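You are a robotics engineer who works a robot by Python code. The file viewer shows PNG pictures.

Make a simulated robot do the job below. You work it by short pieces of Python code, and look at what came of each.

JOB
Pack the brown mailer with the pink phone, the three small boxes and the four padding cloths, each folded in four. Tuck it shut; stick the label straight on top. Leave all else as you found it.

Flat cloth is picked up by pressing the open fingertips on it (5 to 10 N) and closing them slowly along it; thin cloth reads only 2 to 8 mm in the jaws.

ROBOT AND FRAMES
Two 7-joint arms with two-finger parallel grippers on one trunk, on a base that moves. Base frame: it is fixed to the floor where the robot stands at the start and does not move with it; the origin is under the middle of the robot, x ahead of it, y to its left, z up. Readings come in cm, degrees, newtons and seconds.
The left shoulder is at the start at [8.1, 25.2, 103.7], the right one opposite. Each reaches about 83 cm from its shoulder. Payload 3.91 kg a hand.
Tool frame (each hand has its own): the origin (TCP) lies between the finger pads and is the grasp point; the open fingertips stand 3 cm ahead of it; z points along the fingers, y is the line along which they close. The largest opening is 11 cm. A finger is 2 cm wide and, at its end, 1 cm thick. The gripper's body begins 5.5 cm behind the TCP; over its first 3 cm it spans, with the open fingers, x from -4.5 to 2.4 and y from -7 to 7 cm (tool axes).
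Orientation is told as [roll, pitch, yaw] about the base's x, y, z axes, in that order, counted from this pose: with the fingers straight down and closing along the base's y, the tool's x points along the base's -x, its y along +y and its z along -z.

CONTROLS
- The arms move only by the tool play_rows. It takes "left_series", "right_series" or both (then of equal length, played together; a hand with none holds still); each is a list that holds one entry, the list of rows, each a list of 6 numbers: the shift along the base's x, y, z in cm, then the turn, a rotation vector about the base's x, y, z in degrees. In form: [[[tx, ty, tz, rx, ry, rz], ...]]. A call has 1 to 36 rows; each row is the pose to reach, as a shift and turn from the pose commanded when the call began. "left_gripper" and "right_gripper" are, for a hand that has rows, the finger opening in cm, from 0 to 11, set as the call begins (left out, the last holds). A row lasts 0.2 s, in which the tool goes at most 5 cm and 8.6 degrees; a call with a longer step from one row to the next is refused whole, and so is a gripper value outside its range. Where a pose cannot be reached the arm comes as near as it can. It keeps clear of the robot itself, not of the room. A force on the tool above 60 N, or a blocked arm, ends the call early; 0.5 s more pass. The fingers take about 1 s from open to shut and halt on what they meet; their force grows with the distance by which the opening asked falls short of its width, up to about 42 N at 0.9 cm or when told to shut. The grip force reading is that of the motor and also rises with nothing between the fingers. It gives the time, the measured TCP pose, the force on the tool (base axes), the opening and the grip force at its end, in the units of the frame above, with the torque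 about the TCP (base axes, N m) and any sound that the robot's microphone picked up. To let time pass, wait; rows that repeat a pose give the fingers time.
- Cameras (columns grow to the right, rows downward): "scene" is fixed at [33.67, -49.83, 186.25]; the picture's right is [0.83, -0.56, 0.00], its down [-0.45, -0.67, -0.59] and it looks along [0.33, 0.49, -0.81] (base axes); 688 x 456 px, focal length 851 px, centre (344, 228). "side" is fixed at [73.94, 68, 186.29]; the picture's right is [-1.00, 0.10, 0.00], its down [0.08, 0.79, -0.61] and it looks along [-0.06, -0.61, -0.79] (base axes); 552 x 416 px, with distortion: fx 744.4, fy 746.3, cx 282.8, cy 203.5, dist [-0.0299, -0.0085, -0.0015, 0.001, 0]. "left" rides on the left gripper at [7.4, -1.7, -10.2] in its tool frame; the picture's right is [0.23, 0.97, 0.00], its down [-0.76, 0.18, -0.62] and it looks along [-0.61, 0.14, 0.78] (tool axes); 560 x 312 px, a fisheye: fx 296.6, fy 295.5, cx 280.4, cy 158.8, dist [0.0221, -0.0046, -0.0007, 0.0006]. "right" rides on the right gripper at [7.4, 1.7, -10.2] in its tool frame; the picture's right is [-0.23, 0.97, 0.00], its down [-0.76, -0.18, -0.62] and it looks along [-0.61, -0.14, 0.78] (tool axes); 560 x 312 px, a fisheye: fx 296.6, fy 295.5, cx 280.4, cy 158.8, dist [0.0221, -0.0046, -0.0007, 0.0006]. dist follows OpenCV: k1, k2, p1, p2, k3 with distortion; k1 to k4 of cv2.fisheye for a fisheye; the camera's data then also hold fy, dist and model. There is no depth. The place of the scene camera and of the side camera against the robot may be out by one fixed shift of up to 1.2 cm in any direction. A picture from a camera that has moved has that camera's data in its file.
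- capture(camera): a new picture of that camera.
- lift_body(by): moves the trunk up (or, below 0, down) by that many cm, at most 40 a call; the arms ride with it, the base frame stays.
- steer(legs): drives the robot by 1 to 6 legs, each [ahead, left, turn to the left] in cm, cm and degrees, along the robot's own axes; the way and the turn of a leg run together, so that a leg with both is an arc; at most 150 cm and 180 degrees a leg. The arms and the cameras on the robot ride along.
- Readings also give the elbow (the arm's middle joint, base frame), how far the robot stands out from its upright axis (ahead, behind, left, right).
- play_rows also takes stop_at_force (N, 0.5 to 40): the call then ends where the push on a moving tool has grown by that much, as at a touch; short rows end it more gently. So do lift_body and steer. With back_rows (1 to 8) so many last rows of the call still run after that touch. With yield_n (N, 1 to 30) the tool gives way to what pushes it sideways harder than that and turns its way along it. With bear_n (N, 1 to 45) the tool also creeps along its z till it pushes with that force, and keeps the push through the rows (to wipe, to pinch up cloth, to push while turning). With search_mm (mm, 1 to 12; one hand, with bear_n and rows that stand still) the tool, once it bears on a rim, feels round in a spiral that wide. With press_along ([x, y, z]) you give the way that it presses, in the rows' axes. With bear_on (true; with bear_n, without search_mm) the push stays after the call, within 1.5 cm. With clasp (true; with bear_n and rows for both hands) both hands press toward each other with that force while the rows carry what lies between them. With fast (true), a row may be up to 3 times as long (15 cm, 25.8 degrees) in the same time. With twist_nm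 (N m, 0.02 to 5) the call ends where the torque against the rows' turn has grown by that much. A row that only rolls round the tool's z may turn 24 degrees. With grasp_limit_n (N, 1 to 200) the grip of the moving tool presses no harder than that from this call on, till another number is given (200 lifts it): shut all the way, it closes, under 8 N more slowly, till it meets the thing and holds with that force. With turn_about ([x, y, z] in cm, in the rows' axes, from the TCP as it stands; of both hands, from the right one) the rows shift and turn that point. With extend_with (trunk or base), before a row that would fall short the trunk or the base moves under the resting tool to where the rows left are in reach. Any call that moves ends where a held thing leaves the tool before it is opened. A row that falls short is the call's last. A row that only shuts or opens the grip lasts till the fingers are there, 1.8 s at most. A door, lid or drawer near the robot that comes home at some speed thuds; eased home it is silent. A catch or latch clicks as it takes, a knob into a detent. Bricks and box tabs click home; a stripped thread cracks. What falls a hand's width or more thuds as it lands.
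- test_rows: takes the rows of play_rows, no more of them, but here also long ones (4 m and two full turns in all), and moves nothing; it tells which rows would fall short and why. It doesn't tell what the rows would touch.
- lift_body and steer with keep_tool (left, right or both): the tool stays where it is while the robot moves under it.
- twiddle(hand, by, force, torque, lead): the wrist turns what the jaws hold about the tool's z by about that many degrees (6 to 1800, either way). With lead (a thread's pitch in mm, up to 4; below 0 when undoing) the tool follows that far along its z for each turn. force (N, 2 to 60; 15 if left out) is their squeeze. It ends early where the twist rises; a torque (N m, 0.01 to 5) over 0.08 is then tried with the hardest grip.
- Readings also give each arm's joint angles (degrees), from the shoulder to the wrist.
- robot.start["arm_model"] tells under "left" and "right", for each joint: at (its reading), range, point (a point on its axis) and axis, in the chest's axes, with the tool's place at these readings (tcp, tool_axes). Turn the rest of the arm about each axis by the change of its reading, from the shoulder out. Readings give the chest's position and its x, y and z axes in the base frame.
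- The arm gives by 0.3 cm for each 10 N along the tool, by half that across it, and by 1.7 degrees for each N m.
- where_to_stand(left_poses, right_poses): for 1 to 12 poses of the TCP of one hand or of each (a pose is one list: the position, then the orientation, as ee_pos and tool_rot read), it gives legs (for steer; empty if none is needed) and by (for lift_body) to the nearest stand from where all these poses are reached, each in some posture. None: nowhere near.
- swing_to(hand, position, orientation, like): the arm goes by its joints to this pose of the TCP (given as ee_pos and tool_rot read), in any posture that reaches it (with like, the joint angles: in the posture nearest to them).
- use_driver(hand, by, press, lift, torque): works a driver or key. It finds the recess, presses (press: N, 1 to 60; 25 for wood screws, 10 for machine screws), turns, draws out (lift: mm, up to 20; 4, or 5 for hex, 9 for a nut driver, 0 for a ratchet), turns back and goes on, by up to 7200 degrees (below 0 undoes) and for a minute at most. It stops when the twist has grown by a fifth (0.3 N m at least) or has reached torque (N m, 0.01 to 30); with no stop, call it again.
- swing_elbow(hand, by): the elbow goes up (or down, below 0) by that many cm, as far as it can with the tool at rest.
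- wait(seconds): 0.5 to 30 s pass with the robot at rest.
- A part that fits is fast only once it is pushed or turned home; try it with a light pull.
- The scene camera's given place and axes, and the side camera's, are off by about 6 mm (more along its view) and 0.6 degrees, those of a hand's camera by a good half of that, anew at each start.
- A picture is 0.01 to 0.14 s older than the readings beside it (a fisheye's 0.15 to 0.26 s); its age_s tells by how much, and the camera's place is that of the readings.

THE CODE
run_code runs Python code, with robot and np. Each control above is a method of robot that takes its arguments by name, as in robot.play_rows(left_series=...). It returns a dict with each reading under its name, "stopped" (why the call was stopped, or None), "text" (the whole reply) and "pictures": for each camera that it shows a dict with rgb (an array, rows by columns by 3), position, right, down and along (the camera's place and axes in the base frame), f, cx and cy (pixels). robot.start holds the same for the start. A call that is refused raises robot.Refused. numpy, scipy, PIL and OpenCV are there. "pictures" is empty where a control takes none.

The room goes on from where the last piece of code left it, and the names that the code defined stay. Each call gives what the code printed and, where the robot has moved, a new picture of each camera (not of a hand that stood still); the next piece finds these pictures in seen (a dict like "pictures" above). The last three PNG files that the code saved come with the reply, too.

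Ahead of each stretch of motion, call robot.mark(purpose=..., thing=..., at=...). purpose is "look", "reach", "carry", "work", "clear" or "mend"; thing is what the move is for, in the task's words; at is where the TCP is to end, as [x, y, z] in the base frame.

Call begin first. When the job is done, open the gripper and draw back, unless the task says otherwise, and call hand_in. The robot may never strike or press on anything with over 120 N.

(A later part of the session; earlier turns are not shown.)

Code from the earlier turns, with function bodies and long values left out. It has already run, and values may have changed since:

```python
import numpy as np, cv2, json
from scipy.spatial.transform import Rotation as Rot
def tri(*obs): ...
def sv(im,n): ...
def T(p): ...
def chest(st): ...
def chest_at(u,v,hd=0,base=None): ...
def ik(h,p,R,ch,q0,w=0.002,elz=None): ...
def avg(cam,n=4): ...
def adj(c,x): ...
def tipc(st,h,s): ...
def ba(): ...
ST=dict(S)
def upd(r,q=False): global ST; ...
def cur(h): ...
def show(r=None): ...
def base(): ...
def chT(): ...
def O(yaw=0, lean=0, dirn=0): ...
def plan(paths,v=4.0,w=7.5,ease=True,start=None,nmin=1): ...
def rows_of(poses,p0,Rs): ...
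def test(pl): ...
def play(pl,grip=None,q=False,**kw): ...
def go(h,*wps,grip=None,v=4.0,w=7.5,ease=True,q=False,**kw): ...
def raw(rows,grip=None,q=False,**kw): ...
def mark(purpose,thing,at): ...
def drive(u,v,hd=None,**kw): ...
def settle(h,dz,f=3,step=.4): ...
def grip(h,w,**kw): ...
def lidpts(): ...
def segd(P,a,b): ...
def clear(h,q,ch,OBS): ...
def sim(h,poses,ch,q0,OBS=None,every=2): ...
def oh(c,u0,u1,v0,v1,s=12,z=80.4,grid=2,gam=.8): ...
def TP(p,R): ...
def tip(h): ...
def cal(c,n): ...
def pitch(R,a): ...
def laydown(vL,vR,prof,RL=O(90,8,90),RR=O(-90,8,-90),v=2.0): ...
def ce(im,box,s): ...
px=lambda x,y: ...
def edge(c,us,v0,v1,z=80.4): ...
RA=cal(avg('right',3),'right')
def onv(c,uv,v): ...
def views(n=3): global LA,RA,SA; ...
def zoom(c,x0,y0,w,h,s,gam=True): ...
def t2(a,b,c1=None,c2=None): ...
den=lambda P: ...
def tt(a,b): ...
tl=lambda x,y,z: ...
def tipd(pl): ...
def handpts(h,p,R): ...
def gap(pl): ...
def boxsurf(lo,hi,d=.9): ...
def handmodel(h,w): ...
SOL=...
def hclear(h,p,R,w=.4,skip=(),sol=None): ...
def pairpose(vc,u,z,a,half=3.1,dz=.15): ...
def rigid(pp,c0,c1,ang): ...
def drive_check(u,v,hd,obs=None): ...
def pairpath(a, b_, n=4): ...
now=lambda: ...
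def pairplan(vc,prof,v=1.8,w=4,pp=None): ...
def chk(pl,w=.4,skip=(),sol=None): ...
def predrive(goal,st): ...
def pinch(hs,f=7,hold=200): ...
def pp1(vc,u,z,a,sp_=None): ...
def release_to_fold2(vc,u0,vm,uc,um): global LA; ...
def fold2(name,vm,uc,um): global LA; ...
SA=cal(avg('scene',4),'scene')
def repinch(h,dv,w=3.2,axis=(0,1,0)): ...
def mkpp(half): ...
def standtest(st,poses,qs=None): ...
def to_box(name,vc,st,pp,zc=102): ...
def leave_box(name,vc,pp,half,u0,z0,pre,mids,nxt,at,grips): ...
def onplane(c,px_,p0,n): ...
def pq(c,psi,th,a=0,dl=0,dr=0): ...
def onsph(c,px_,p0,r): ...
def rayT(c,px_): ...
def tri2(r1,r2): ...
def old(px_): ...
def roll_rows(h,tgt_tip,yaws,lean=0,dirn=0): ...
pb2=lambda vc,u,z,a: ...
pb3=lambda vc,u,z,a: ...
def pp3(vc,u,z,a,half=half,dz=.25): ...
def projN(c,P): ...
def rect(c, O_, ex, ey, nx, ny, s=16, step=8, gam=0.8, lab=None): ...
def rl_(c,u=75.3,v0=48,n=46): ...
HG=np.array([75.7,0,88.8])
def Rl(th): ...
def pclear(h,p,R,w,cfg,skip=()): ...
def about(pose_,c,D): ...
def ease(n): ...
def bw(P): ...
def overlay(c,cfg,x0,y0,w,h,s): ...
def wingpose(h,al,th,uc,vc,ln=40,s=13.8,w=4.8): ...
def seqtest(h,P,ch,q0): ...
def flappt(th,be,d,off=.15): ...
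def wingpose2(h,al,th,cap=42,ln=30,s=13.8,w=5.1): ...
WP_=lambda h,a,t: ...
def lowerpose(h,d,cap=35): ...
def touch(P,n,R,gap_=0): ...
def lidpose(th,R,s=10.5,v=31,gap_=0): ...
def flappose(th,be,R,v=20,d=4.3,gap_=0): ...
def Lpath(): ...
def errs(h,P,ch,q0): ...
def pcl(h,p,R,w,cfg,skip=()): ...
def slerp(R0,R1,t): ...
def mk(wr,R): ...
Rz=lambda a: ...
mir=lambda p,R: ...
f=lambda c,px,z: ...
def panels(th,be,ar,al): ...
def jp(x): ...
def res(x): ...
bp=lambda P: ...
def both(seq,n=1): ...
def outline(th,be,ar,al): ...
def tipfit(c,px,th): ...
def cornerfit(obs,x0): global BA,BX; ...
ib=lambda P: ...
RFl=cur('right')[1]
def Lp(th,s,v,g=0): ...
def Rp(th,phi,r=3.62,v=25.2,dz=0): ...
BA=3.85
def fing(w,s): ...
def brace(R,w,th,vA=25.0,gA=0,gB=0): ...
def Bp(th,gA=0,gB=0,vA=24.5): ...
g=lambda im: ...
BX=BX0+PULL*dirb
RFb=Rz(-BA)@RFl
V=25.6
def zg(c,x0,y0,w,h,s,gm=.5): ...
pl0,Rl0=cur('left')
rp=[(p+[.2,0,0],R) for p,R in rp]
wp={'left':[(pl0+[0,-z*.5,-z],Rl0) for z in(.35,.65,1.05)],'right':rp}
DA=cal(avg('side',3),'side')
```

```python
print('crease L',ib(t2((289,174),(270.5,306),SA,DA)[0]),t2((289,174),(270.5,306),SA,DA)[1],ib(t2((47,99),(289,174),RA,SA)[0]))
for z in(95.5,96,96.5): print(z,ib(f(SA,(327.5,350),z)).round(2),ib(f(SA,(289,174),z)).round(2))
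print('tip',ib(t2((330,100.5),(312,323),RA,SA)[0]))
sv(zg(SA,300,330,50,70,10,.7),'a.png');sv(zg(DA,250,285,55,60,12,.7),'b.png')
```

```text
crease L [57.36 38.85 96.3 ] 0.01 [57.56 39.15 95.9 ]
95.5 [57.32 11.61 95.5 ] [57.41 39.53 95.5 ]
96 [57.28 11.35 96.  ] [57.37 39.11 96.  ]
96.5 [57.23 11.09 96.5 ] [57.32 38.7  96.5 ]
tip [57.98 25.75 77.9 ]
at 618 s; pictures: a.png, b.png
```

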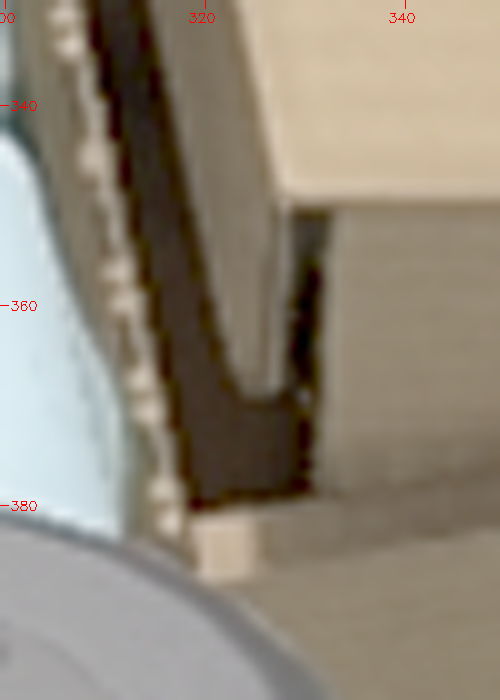

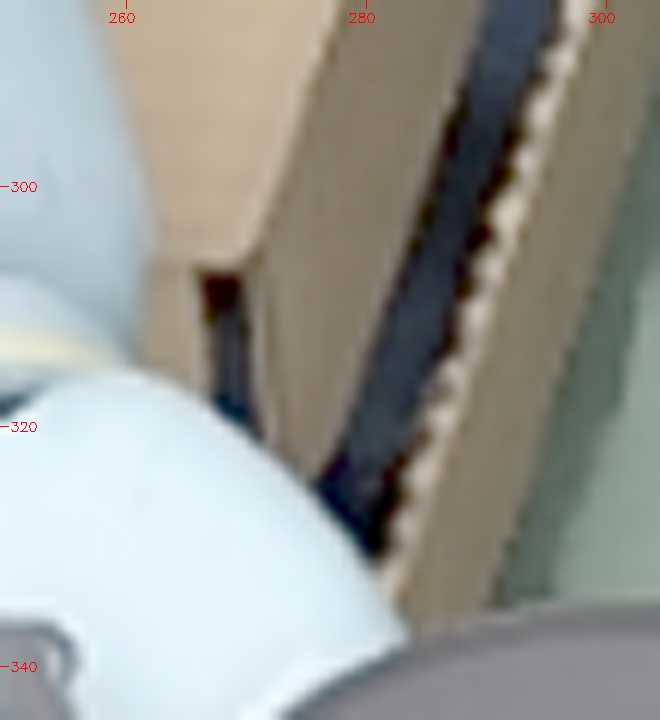

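```python
pl0,Rl0=cur('left');pr0,Rr0=cur('right')
# commands start from the last commanded pose; use small relative rows
L=[[0,-.12,-.25],[0,-.25,-.5],[0,-.33,-.66],[0,-.38,-.76],[0,-.42,-.85],[0,-.45,-.9],[0,-.45,-.9]]
Rr_=[[-.05,0,-.18],[-.12,0,-.35],[-.2,0,-.42],[-.45,0,-.42],[-.85,0,-.3],[-1.4,0,.1],[-1.9,0,.6]]
r=raw({'left':L,'right':Rr_})
views(4);DA=cal(avg('side',3),'side')
sv(overlay(SA,(73,102,90,90),240,150,270,290,3),'a.png');sv(zg(RA,60,20,500,150,3,.7),'c.png')
```

```text
t 620.2 stopped: None
  > left joints allow a turn about the tool's z of: [160.0, -220.0]
  > right joints allow a turn about the tool's z of: [100.0, -130.0]
l [76.02 22.97 90.84] [ 35.2  31.5 151.1] F [ 6.6  1.8 10.5] w 7.57 g 1.7 el [ 51.  56. 108.] q [101  15 -86  59 -66  50  -9]
r [54.67 25.82 93.04] [-20.7  37.1 177.5] F [ 0.5  1.9 -0.4] w 0.0 g 10.6 el [ 51.  -8. 119.] q [ 122   18 -115  129 -144   68  124]
at 620 s; pictures: scene, right, left, side, a.png, c.png
```

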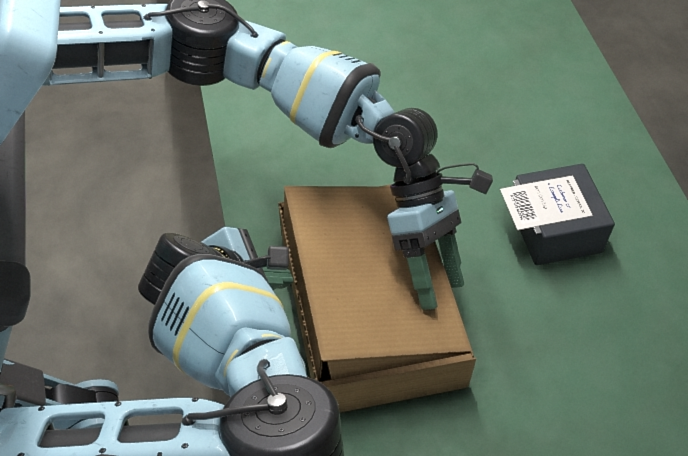

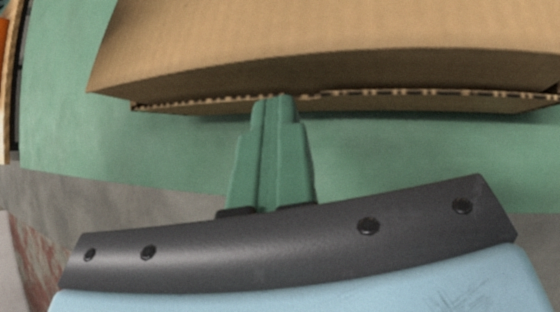

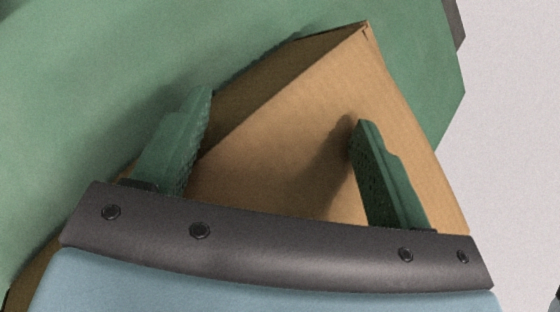

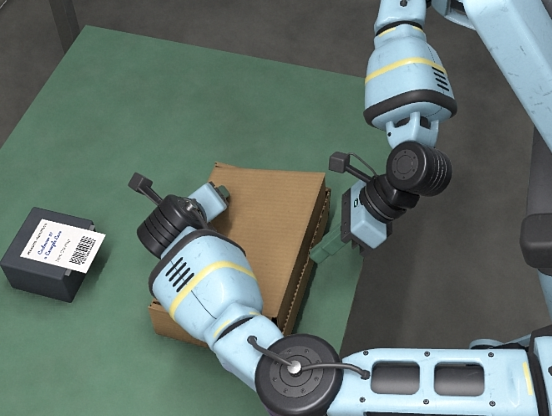

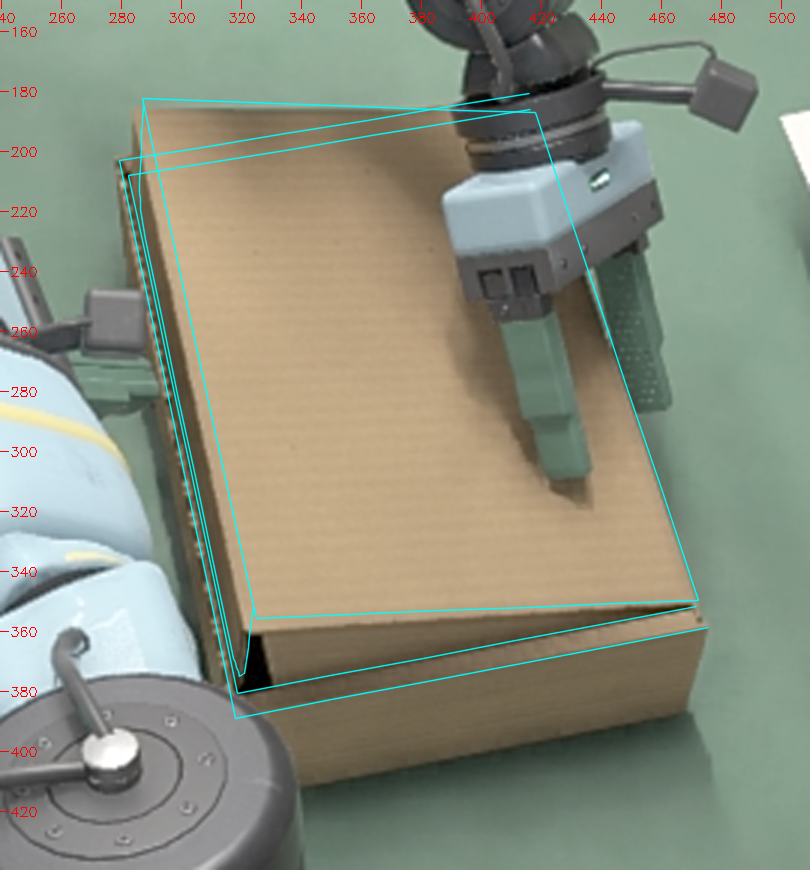

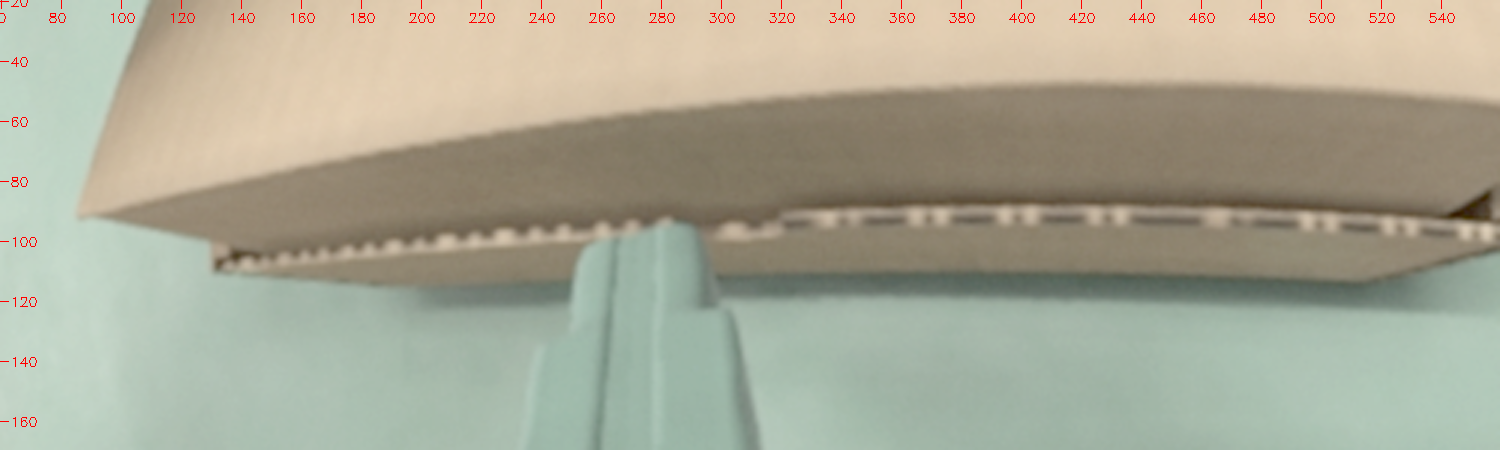

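```python
cL=min((RFb@[a,b,0] for a in(-.9,.9) for b in(-.9,.9)),key=lambda c:c[2])
def Tp(th,s=18.2,up=0,v=25.3):
    c=HG+Rl(th)@[.0,v,s];return TP(bw(c-cL+[0,0,up]),RFl)
pr0,Rr0=cur('right')
wps=[(pr0+[-.2,0,3.2],RFl),(Tp(76,up=1.8)[0]+[-2,0,.3],RFl),Tp(76,up=.9)]
pl=plan({'right':wps},v=2.2);print([pclear('right',ib(p),RFb,0,(76,101,88,88)) for p,R in pl['right']])
pl2=plan({'right':[Tp(76),Tp(83),Tp(90.5)]},v=.5,start={'right':wps[-1]},ease=False)
t=test({'right':pl['right']+pl2['right']})
if 'every row' in t:
    mark('work','mailer lid (press it shut)',Tp(90.5)[0])
    r=play(pl)
    r=play(plan({'right':[Tp(76),Tp(83),Tp(90.5)]},v=.5,ease=False),stop_at_force=14)
    print(r['text'][:600])
    views(4);DA=cal(avg('side',3),'side')
    sv(overlay(SA,(90,90,90,90),240,150,270,290,3),'a.png');sv(zg(DA,140,140,210,220,4,.8),'b.png');sv(zg(RA,0,20,560,180,2,.8),'c.png')
```

```text
[(1.1, 'flap'), (1.2, 'flap'), (1.8, 'flap'), (1.5, 'lid'), (1.1, 'lid'), (0.7, 'lid')]
18 rows: every row is in reach
t 621.8 stopped: None
  > right joints allow a turn about the tool's z of: [120.0, -150.0]
l [75.94 22.91 90.69] [ 35.2  31.3 151. ] F [4.7 1.1 7.2] w 7.54 g 2.2 el [ 51.  56. 109.] q [101  15 -88  59 -65  49 -10]
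r [59.11 26.39 97.2 ] [-20.7  36.7 178.1] F [ 0.4  1.9 -0.3] w 0.0 g 10.8 el [ 50.  -9. 122.] q [ 128   20 -112  122 -133   61  115]
t 624.6 stopped: None
  > right joints allow a turn about the tool's z of: [110.0, -340.0]
l [75.87 22.95 90.24] [ 34.2  31.1 150.2] F [4.3 0.9 0.6] w 7.51 g 0.6 el [ 51.  56. 109.] q [101  14 -89  59 -65  49 -10]
r [58.65 26.37 91.74] [-20.8  36.7 178. ] F [-0.   2.3  2.5] w 0.0 g 10.9 el [ 51.  -8. 118.] q [ 120   19 -115  121 -143   62  118]
t: 624.6
left_ee_pos: [79.03, -6.04, 90.24]
left_tool_rot: [34.2, 31.1, 129.0]
left_ft_force: [4.3, -0.7, 0.6]
left_ft_torque: [-0.11, 0.09, -0.26]
left_width: 7.51
left_grip_force: 0.6
left_joint angles: [101.4, 14.4, -88.8, 59.2, -65.2, 48.9, -9.9]
left_elbow: [67.29, 33.59, 108.59]
right_ee_pos: [64.22, 3.38, 91.74]
right_tool_rot: [-20.8, 36.7, 156.8]
right_ft_force: [0.8, 2.2, 2.5]
right_ft_torque: [-0.06, 0.11, -0.08]
right_width: 0.0
right_grip_force: 10.9
right_joint angles: [120.2, 18.8, -114.7, 120.9, -143.0, 61.8, 118.0]
right_elbow: [44.6, -26.1, 118.0]
right joints allow a turn ab
at 625 s; pictures: scene, right, left, side, a.png, b.png, c.png
```

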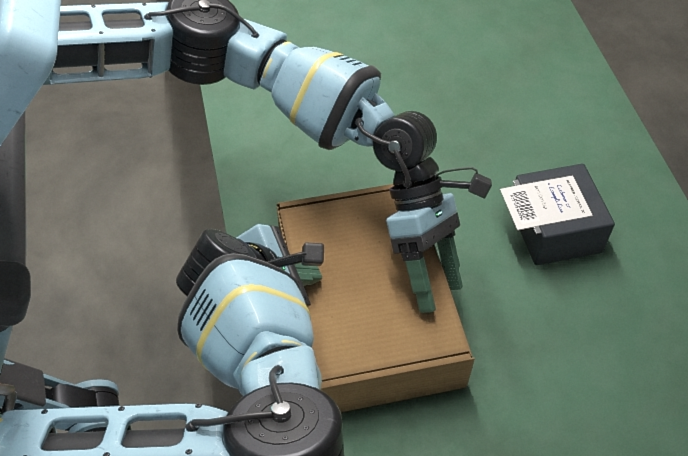

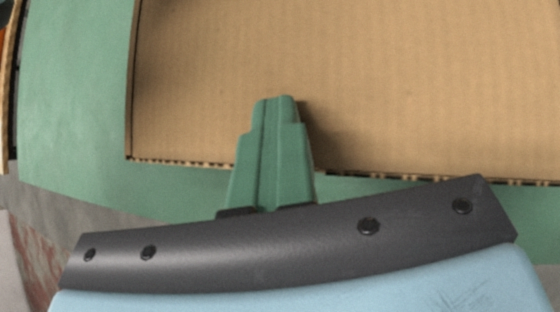

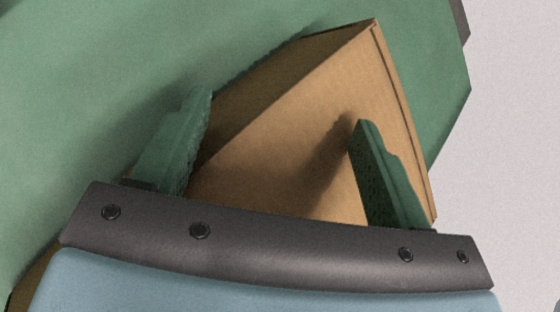

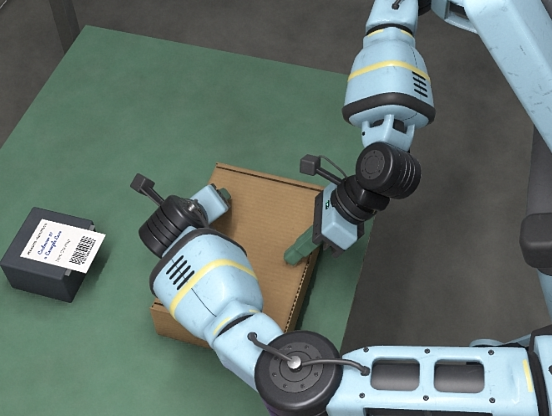

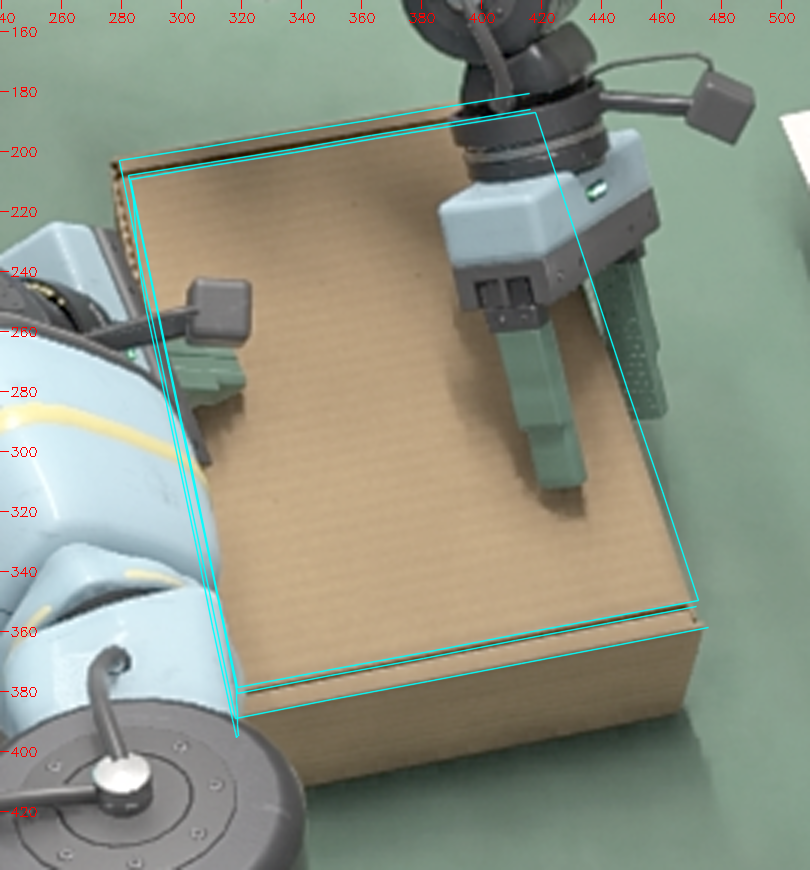

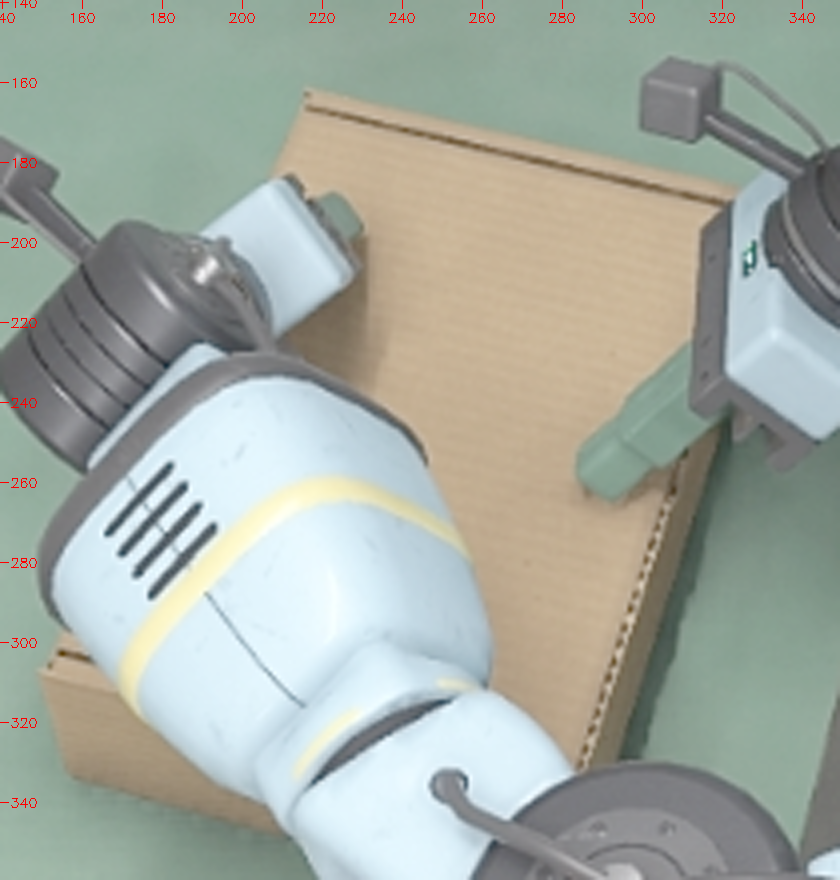

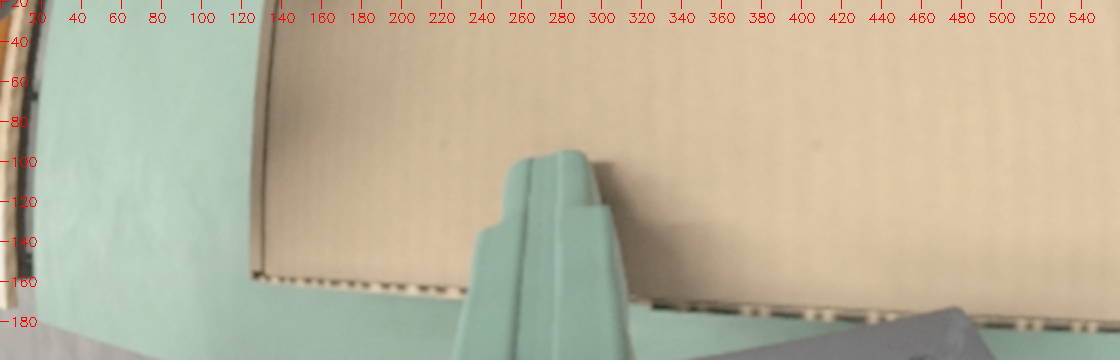

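```python
print([ (k,v) for k,v in r.items() if 'sound' in k or 'hear' in k], r['text'][-400:])
SA=cal(avg('scene',10),'scene');DA=cal(avg('side',10),'side')
sv(zg(SA,490,150,135,125,7,.7),'a.png');sv(zg(DA,0,195,115,115,8,.7),'b.png')
```

```text
[] 120.2, 18.8, -114.7, 120.9, -143.0, 61.8, 118.0]
right_elbow: [44.6, -26.1, 118.0]
right joints allow a turn about the tool's z of: [110.0, -340.0]
trunk travel left (down, up): [-42.2, 9.2]
robot x, y, heading: [20.62, 18.38, -21.2]
stands out: [71.0, 28.0, 38.0, 40.0]
chest position: [24.67, 17.25, 116.88]
chest axes: [[0.8495, -0.3273, -0.4138], [0.3595, 0.9331, 0.0], [0.3861, -0.1488, 0.9104]]
at 625 s; pictures: a.png, b.png
```

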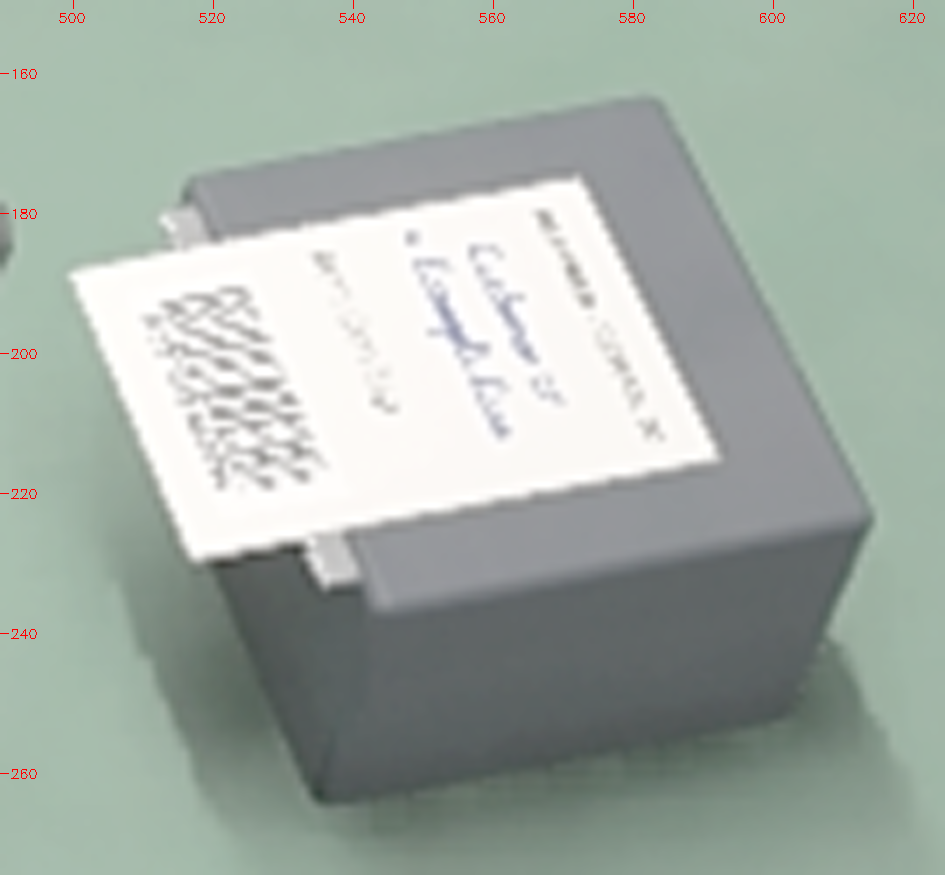

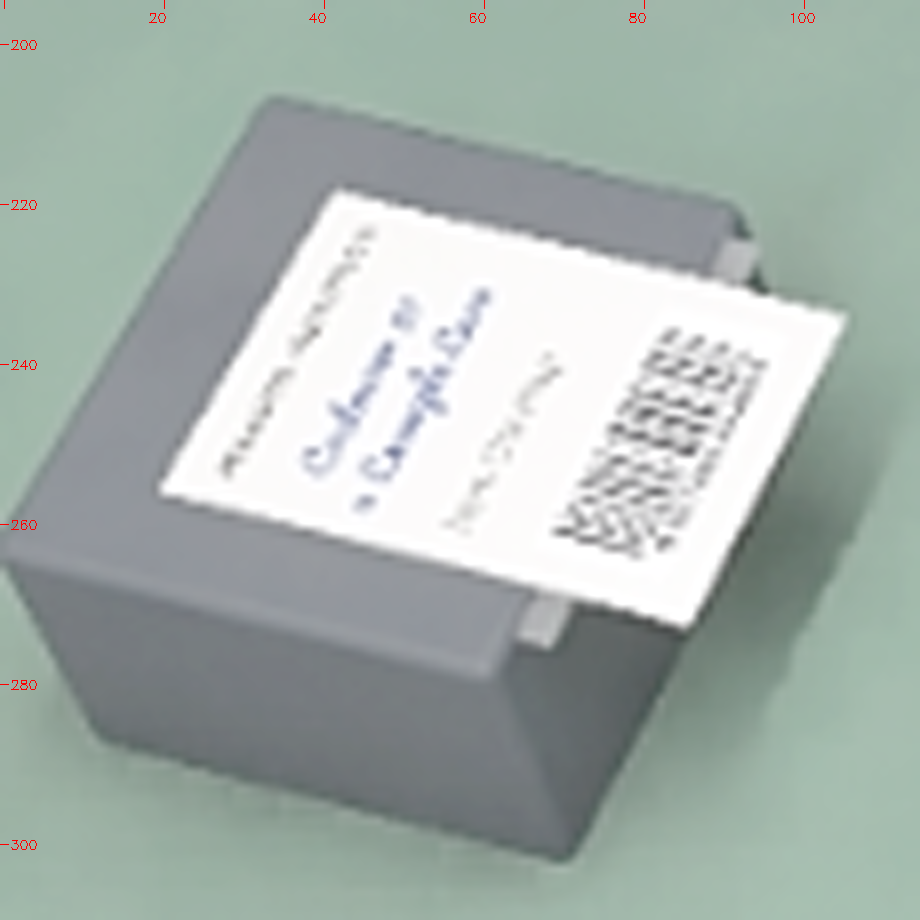

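```python
def t3(a,b,c1=None,c2=None):
    p,e=tri((c1 or SA,a),(c2 or DA,b));return T(p).round(2),round(e,2)
for n,a,b in(('FL',(499.3,188.3),(85.5,273)),('FR',(517.5,230),(105.5,234)),('RL',(572.5,174.8),(19.3,256)),('RR',(592.7,215.3),(41.3,218.2)),('barR',(536,233.5),(94.5,225.3)),('barL',(512.5,180.5),(68,275.5)),('topFR',(542.5,237),(92,220)),('topFL',(516,175.5),(61,279))):
    print(n,t3(a,b))
print('botFR',f(SA,(535,264.5),80.3),'botFL',f(DA,(70.5,302.5),80.3))
print(SOL['printer'],base(),ST['stands out'])
```

```text
FL (array([90.3 , 37.6 , 87.82]), np.float64(0.07))
FR (array([90.37, 29.79, 87.75]), np.float64(0.07))
RL (array([101.83,  37.59,  87.9 ]), np.float64(0.05))
RR (array([101.87,  29.81,  87.87]), np.float64(0.07))
barR (array([92.8 , 28.65, 87.72]), np.float64(0.11))
barL (array([92.79, 38.7 , 87.68]), np.float64(0.09))
topFR (array([93.53, 27.84, 87.8 ]), np.float64(0.18))
topFL (array([93.63, 39.55, 87.61]), np.float64(0.06))
botFR [93.74 27.99 80.3 ] botFL [93.89 39.51 80.3 ]
([92.3, 27.8, 80], [104.5, 39.7, 87.8]) (array([12.58, 24.59]), 0.0) [71.0, 28.0, 38.0, 40.0]
at 625 s; pictures: none, as the robot has not moved
```

```python
ch0=chT();qL=np.array(ST['left_joint angles'],float);qR=np.array(ST['right_joint angles'],float)
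def RLab(p,side,yaw=0):
    z=np.array([np.cos(np.radians(p)),0,-np.sin(np.radians(p))]);x=np.array([0,side,0.]);return Rz(yaw)@np.c_[x,np.cross(z,x),z]
pl0,Rl0=cur('left')
def boxpts(ur,v0=11.2,v1=41.3):
    return np.array([[u,v,88.9] for u in np.linspace(ur-20.7,ur,22) for v in np.linspace(v0,v1,31)]+[[u,v,z] for u in(ur-20.7,ur) for v in np.linspace(v0,v1,31) for z in np.linspace(80.3,88.9,9)])
for side in(-1,1):
    R=RLab(25,side);print('side',side,'turn',np.degrees(Rot.from_matrix(R@Rl0.T).magnitude()).round())
    wps=[(pl0+[-4.5,0,0],Rl0),(pl0+[-3,3,7],slerp(Rl0,R,.15)),(np.array([80,34,101]),slerp(Rl0,R,.7)),TP([89,33.7,90.5],R),TP([92.2,33.7,88.4],R),TP([88,33.7,96],R),TP([59.5,26.3,97],R),TP([59.5,26.3,94],R),TP([59.3,26.3,90.6],RLab(18,side)),TP([55,26.3,92],RLab(18,side))]
    q=qL.copy();a=(pl0,Rl0);OB=boxpts(73.5)
    for b in wps:
        em=0;cm=(99,)
        for t in np.linspace(0,1,7)[1:]:
            q,e=ik('left',a[0]+t*(b[0]-a[0]),slerp(a[1],b[1],t),ch0,q);em=max(em,e)
        print(b[0].round(1),round(em,1),q.round().astype(int),clear('left',q,ch0,OB));a=b
```

```text
side -1 turn 100.0
[71.4 22.9 90.2] 0.0 [103  21 -93  75 -70  43   1] ('hand', np.float64(0.0), array([ 49.96,  59.35, 109.34]))
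[72.9 25.9 97.2] 0.0 [115  24 -97  82 -78  47   6] ('hand', np.float64(8.5), array([ 50.14,  61.02, 115.81]))
[ 80  34 101] 0.0 [ 128   23 -113   88 -121   50    9] ('hand', np.float64(10.1), array([ 49.57,  60.77, 122.46]))
[86.3 33.7 91.8] 0.0 [ 115   11 -122   71 -160   50   19] ('hand', np.float64(1.0), array([ 51.65,  54.41, 114.65]))
[89.5 33.7 89.7] 0.0 [ 110    7 -122   57 -159   42   17] ('wrist', np.float64(2.3), array([ 51.68,  51.63, 112.11]))
[85.3 33.7 97.3] 0.0 [ 122   14 -121   79 -154   53   16] ('hand', np.float64(5.6), array([ 51.34,  55.97, 118.61]))
[56.8 26.3 98.3] 0.0 [ 123    6 -116  128 -152  105   37] ('hand', np.float64(6.7), array([ 51.73,  51.34, 119.61]))
[56.8 26.3 95.3] 0.0 [ 120    5 -120  126 -156  105   39] ('hand', np.float64(4.6), array([ 51.9 ,  50.67, 117.66]))
[56.4 26.3 91.5] 0.0 [ 116    0 -129  122 -164  109   46] ('hand', np.float64(2.8), array([ 51.84,  47.8 , 114.98]))
[52.1 26.3 92.9] 0.0 [ 121   -7 -131  128 -155  115   56] ('hand', np.float64(7.4), array([ 51.26,  43.68, 117.65]))
side 1 turn 116.0
[71.4 22.9 90.2] 0.0 [103  21 -93  75 -70  43   1] ('hand', np.float64(0.0), array([ 49.96,  59.35, 109.34]))
[72.9 25.9 97.2] 0.0 [110  29 -95  86 -75  33  24] ('hand', np.float64(5.4), array([ 48.87,  63.93, 113.32]))
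[ 80  34 101] 0.0 [  91   33  -69   96 -153   47  123] ('hand', np.float64(7.1), array([ 45.95,  65.84, 105.08]))
[86.3 33.7 91.8] 1.8 [ 100   16  -92   70 -164   54  172] ('hand', np.float64(2.2), array([ 50.22,  56.68, 107.65]))
[89.5 33.7 89.7] 1.8 [  99   10  -94   55 -164   45  172] ('hand', np.float64(3.4), array([ 50.52,  53.22, 106.89]))
[85.3 33.7 97.3] 1.4 [ 103   19  -90   79 -164   60  172] ('hand', np.float64(5.8), array([ 50.22,  58.52, 109.49]))
[56.8 26.3 98.3] 6.3 [  93   16  -80  128 -164  112  172] ('hand', np.float64(9.8), array([ 49.19,  56.57, 104.39]))
[56.8 26.3 95.3] 7.6 [  91   17  -82  127 -164  109  172] ('hand', np.float64(7.7), array([ 48.73,  57.16, 103.55]))
[56.4 26.3 91.5] 12.1 [  93   18  -86  125 -164  105  172] ('hand', np.float64(5.7), array([ 48.87,  57.74, 104.24]))
[52.1 26.3 92.9] 12.5 [  92   16  -85  132 -164  114  172] ('hand', np.float64(9.6), array([ 48.9 ,  56.58, 103.67]))
at 625 s; pictures: none, as the robot has not moved
```

```python
r=raw({'right':[[0,0,-.2],[0,0,-.4],[0,0,-.6]]},stop_at_force=6)
print(r['stopped'],[l for l in r['text'].split('\n') if 'sound' in l or 'hear' in l or 'click' in l])
views(4);DA=cal(avg('side',3),'side')
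sv(zg(SA,265,180,220,240,4,.8),'a.png');sv(zg(DA,200,150,140,210,4,.8),'b.png')
```

```text
t 626.0 stopped: stopped in row 3 (right hand): the force on the tool changed by as much as was asked; the commanded pose now lies on the row's line, as far along as the tool got
  > right joints allow a turn about the tool's z of: [110.0, -340.0]
  > stopped in row 3 (right hand): the force on the tool changed by as much as was asked; the commanded pose now lies on the row's line, as far along as the tool got
l [75.86 22.96 90.22] [ 34.1  31.2 150. ] F [ 2.9  0.9 -1. ] w 7.51 g 0.1 el [ 51.  56. 109.] q [101  14 -89  59 -65  49 -10]
r [58.63 26.33 91.52] [-20.8  37.  178. ] F [-0.2  1.6  2.4] w 0.0 g 11.2 el [ 51.  -8. 118.] q [ 120   19 -115  121 -144   62  118]
stopped in row 3 (right hand): the force on the tool changed by as much as was asked; the commanded pose now lies on the row's line, as far along as the tool got []
at 626 s; pictures: scene, side, a.png, b.png
```

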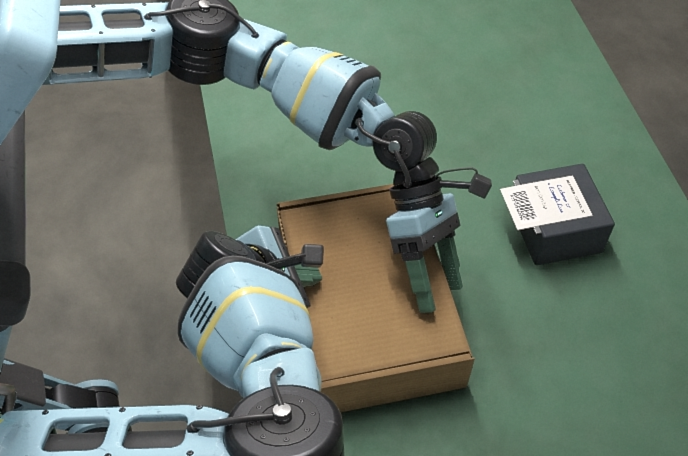

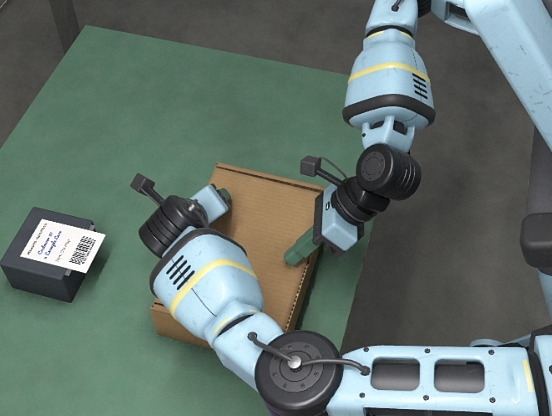

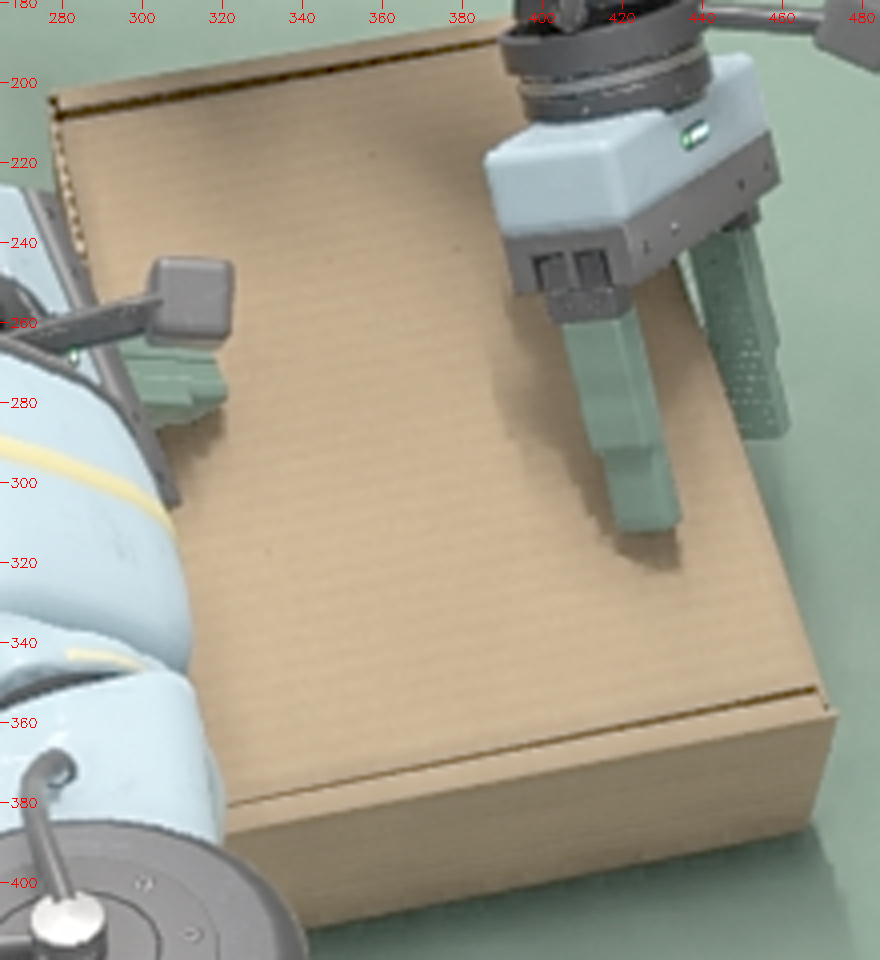

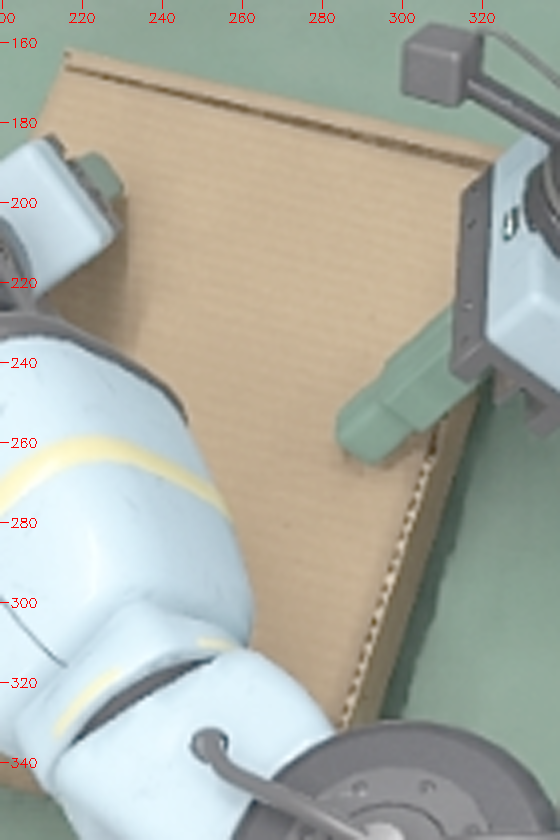

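```python
pl0,Rl0=cur('left');pr0,Rr0=cur('right');RL25=RLab(25,-1);RP0=O(-180,10,-100)
dirb=Rz(BA)@[-1,0,0];PULL=4.4
wp={'left':[(pl0,Rl0),(pl0+dirb*PULL,Rl0)],'right':[(pr0+[-.3,-.2,2],Rr0),(pr0+[-.5,-4,6],slerp(Rr0,RP0,.25))]}
pl1=plan(wp,v=1.3)
pe=pl0+dirb*PULL
wp2={'left':[(pe+[.7,.5,.6],Rl0),(pe+[1.8,3.5,6.5],slerp(Rl0,RL25,.12)),(np.array([80,32.5,100]),slerp(Rl0,RL25,.7)),TP([88.6,33.7,94],RL25)],
     'right':[(pr0+[-.3,-6,7],slerp(Rr0,RP0,.35)),(pr0+[1.5,-13,9.5],slerp(Rr0,RP0,.65)),TP([63.5,4.5,99],RP0),TP([64,3,99],RP0)]}
pl2=plan(wp2,start={h:wp[h][-1] for h in wp})
BXs=BX.copy();BX=BX+dirb*PULL
print([pclear('left',ib(p),Rz(-BA)@R,7.5 if i<2 else 5,(90,90,88,88),skip=('printer',)) for i,(p,R) in enumerate(pl2['left'])]);print(gap(pl2))
t=test({h:pl1[h]+pl2[h] for h in wp})
if 'every row' in t:
    mark('work','mailer (make room at the label printer)',pe)
    r=play(pl1)
    views(3);DA=cal(avg('side',3),'side')
    sv(overlay(SA,(90,90,90,90),220,150,270,290,3),'a.png');sv(zg(DA,160,140,220,220,4,.8),'b.png')
```

```text
[(0.0, 'lid'), (0.9, 'lid'), (3.4, 'lid'), (5.2, 'lid'), (6.3, 'lid'), (6.5, 'lid'), (6.6, 'lid'), (6.8, 'lid'), (7.1, 'lid'), (7.7, 'lid'), (8.3, 'lid'), (8.7, 'lid'), (7.7, 'lid'), (6.0, 'lid'), (5.1, 'lid'), (4.5, 'lid')]
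[5.5, 7.8, 10.9, 12.2, 13.6, 14.9, 16.1, 17.3, 18.2, 17.9, 17.7, 17.7, 18.0, 18.6, 19.4, 20.0]
24 rows: every row is in reach
t 627.9 stopped: None
  > left joints allow a turn about the tool's z of: [170.0, -230.0]
  > right joints allow a turn about the tool's z of: [120.0, -320.0]
l [71.4  22.96 90.25] [ 34.   31.2 150. ] F [2.6 0.5 0.3] w 7.51 g 0.1 el [ 50.  59. 109.] q [103  21 -93  75 -70  43   1]
r [58.07 22.32 97.48] [-17.7  28.4 179.3] F [ 0.3  1.5 -0.1] w 0.0 g 10.9 el [ 49. -13. 123.] q [ 130   27 -111  124 -120   59  106]
at 628 s; pictures: scene, right, left, side, a.png, b.png
```

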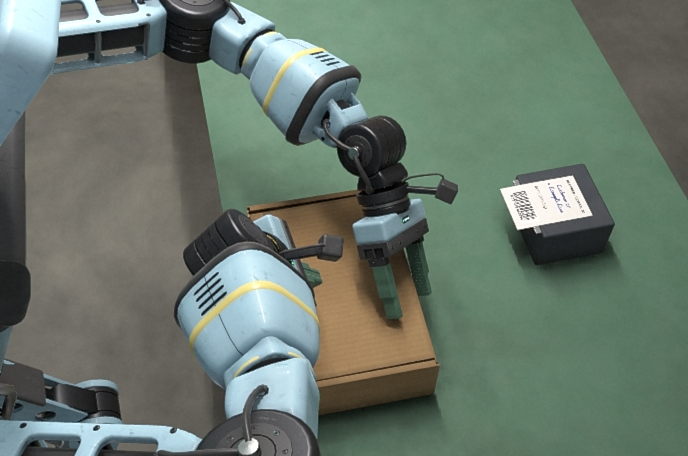

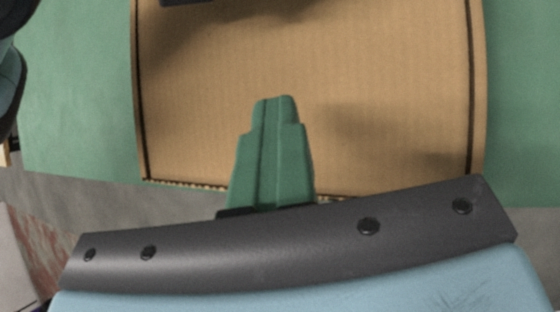

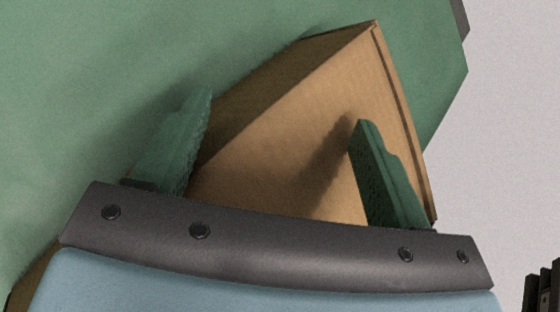

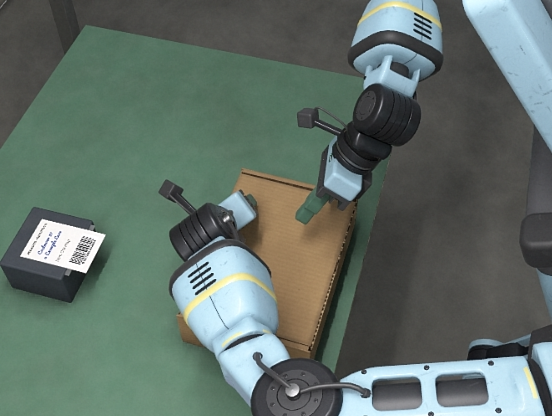

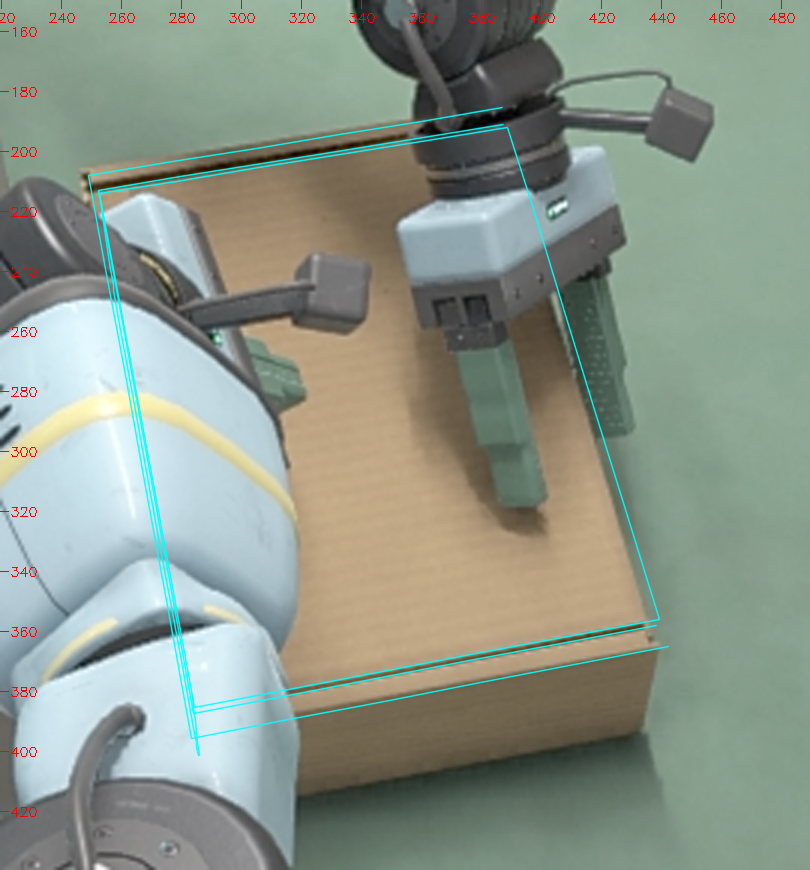

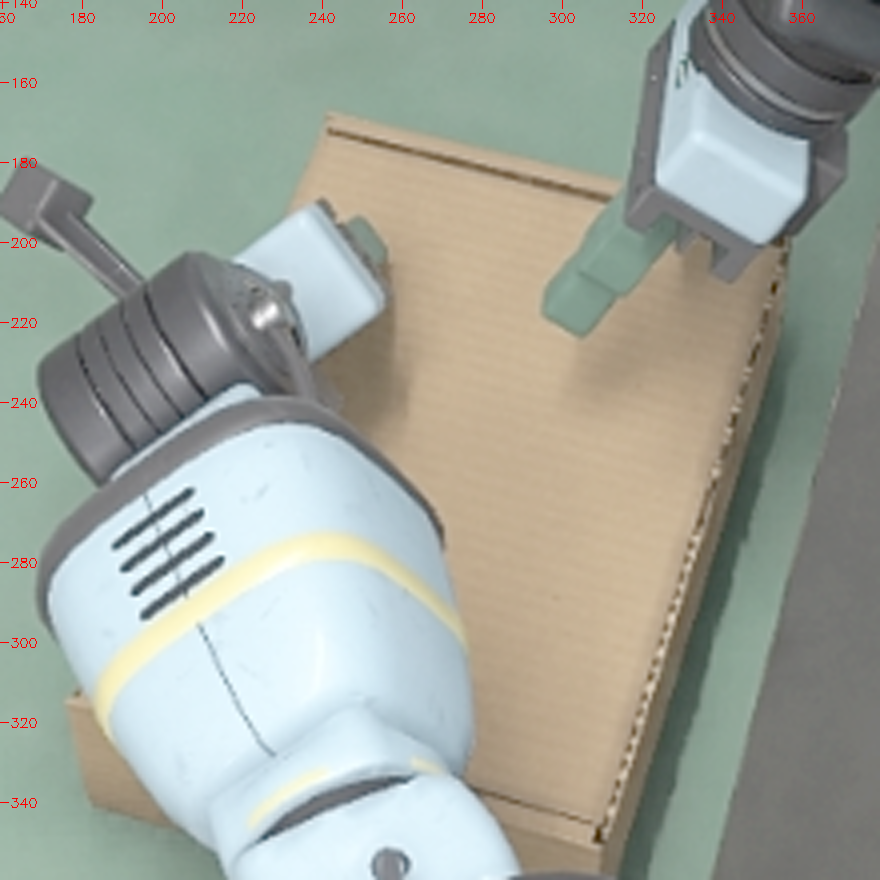

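```python
wp2['left'][-1]=TP([88.3,33.7,92.6],RL25)
pl2=plan(wp2)
mark('reach','label',wp2['left'][-1][0])
r=play(pl2)
views(4);DA=cal(avg('side',4),'side');LA=cal(avg('left',5),'left')
sv(zg(LA,140,0,300,230,4,.8),'a.png');sv(zg(SA,230,150,400,290,3,.8),'b.png');sv(zg(DA,0,150,370,230,3,.8),'c.png')
```

```text
t 631.6 stopped: None
  > left joints allow a turn about the tool's z of: [210.0, -170.0]
  > right joints allow a turn about the tool's z of: [130.0, -220.0]
l [85.67 33.75 93.84] [-65.    0.   89.9] F [0.8 0.9 0. ] w 7.51 g 0.2 el [ 52.  55. 117.] q [ 118   12 -123   75 -157   51   19]
r [ 64.01   2.52 101.93] [ -9.9   1.6 179.8] F [-0.1  0.4  0.4] w 0.0 g 11.3 el [ 42. -23. 124.] q [ 135   47 -110  102  -72   74   50]
at 632 s; pictures: scene, right, left, side, a.png, b.png, c.png
```

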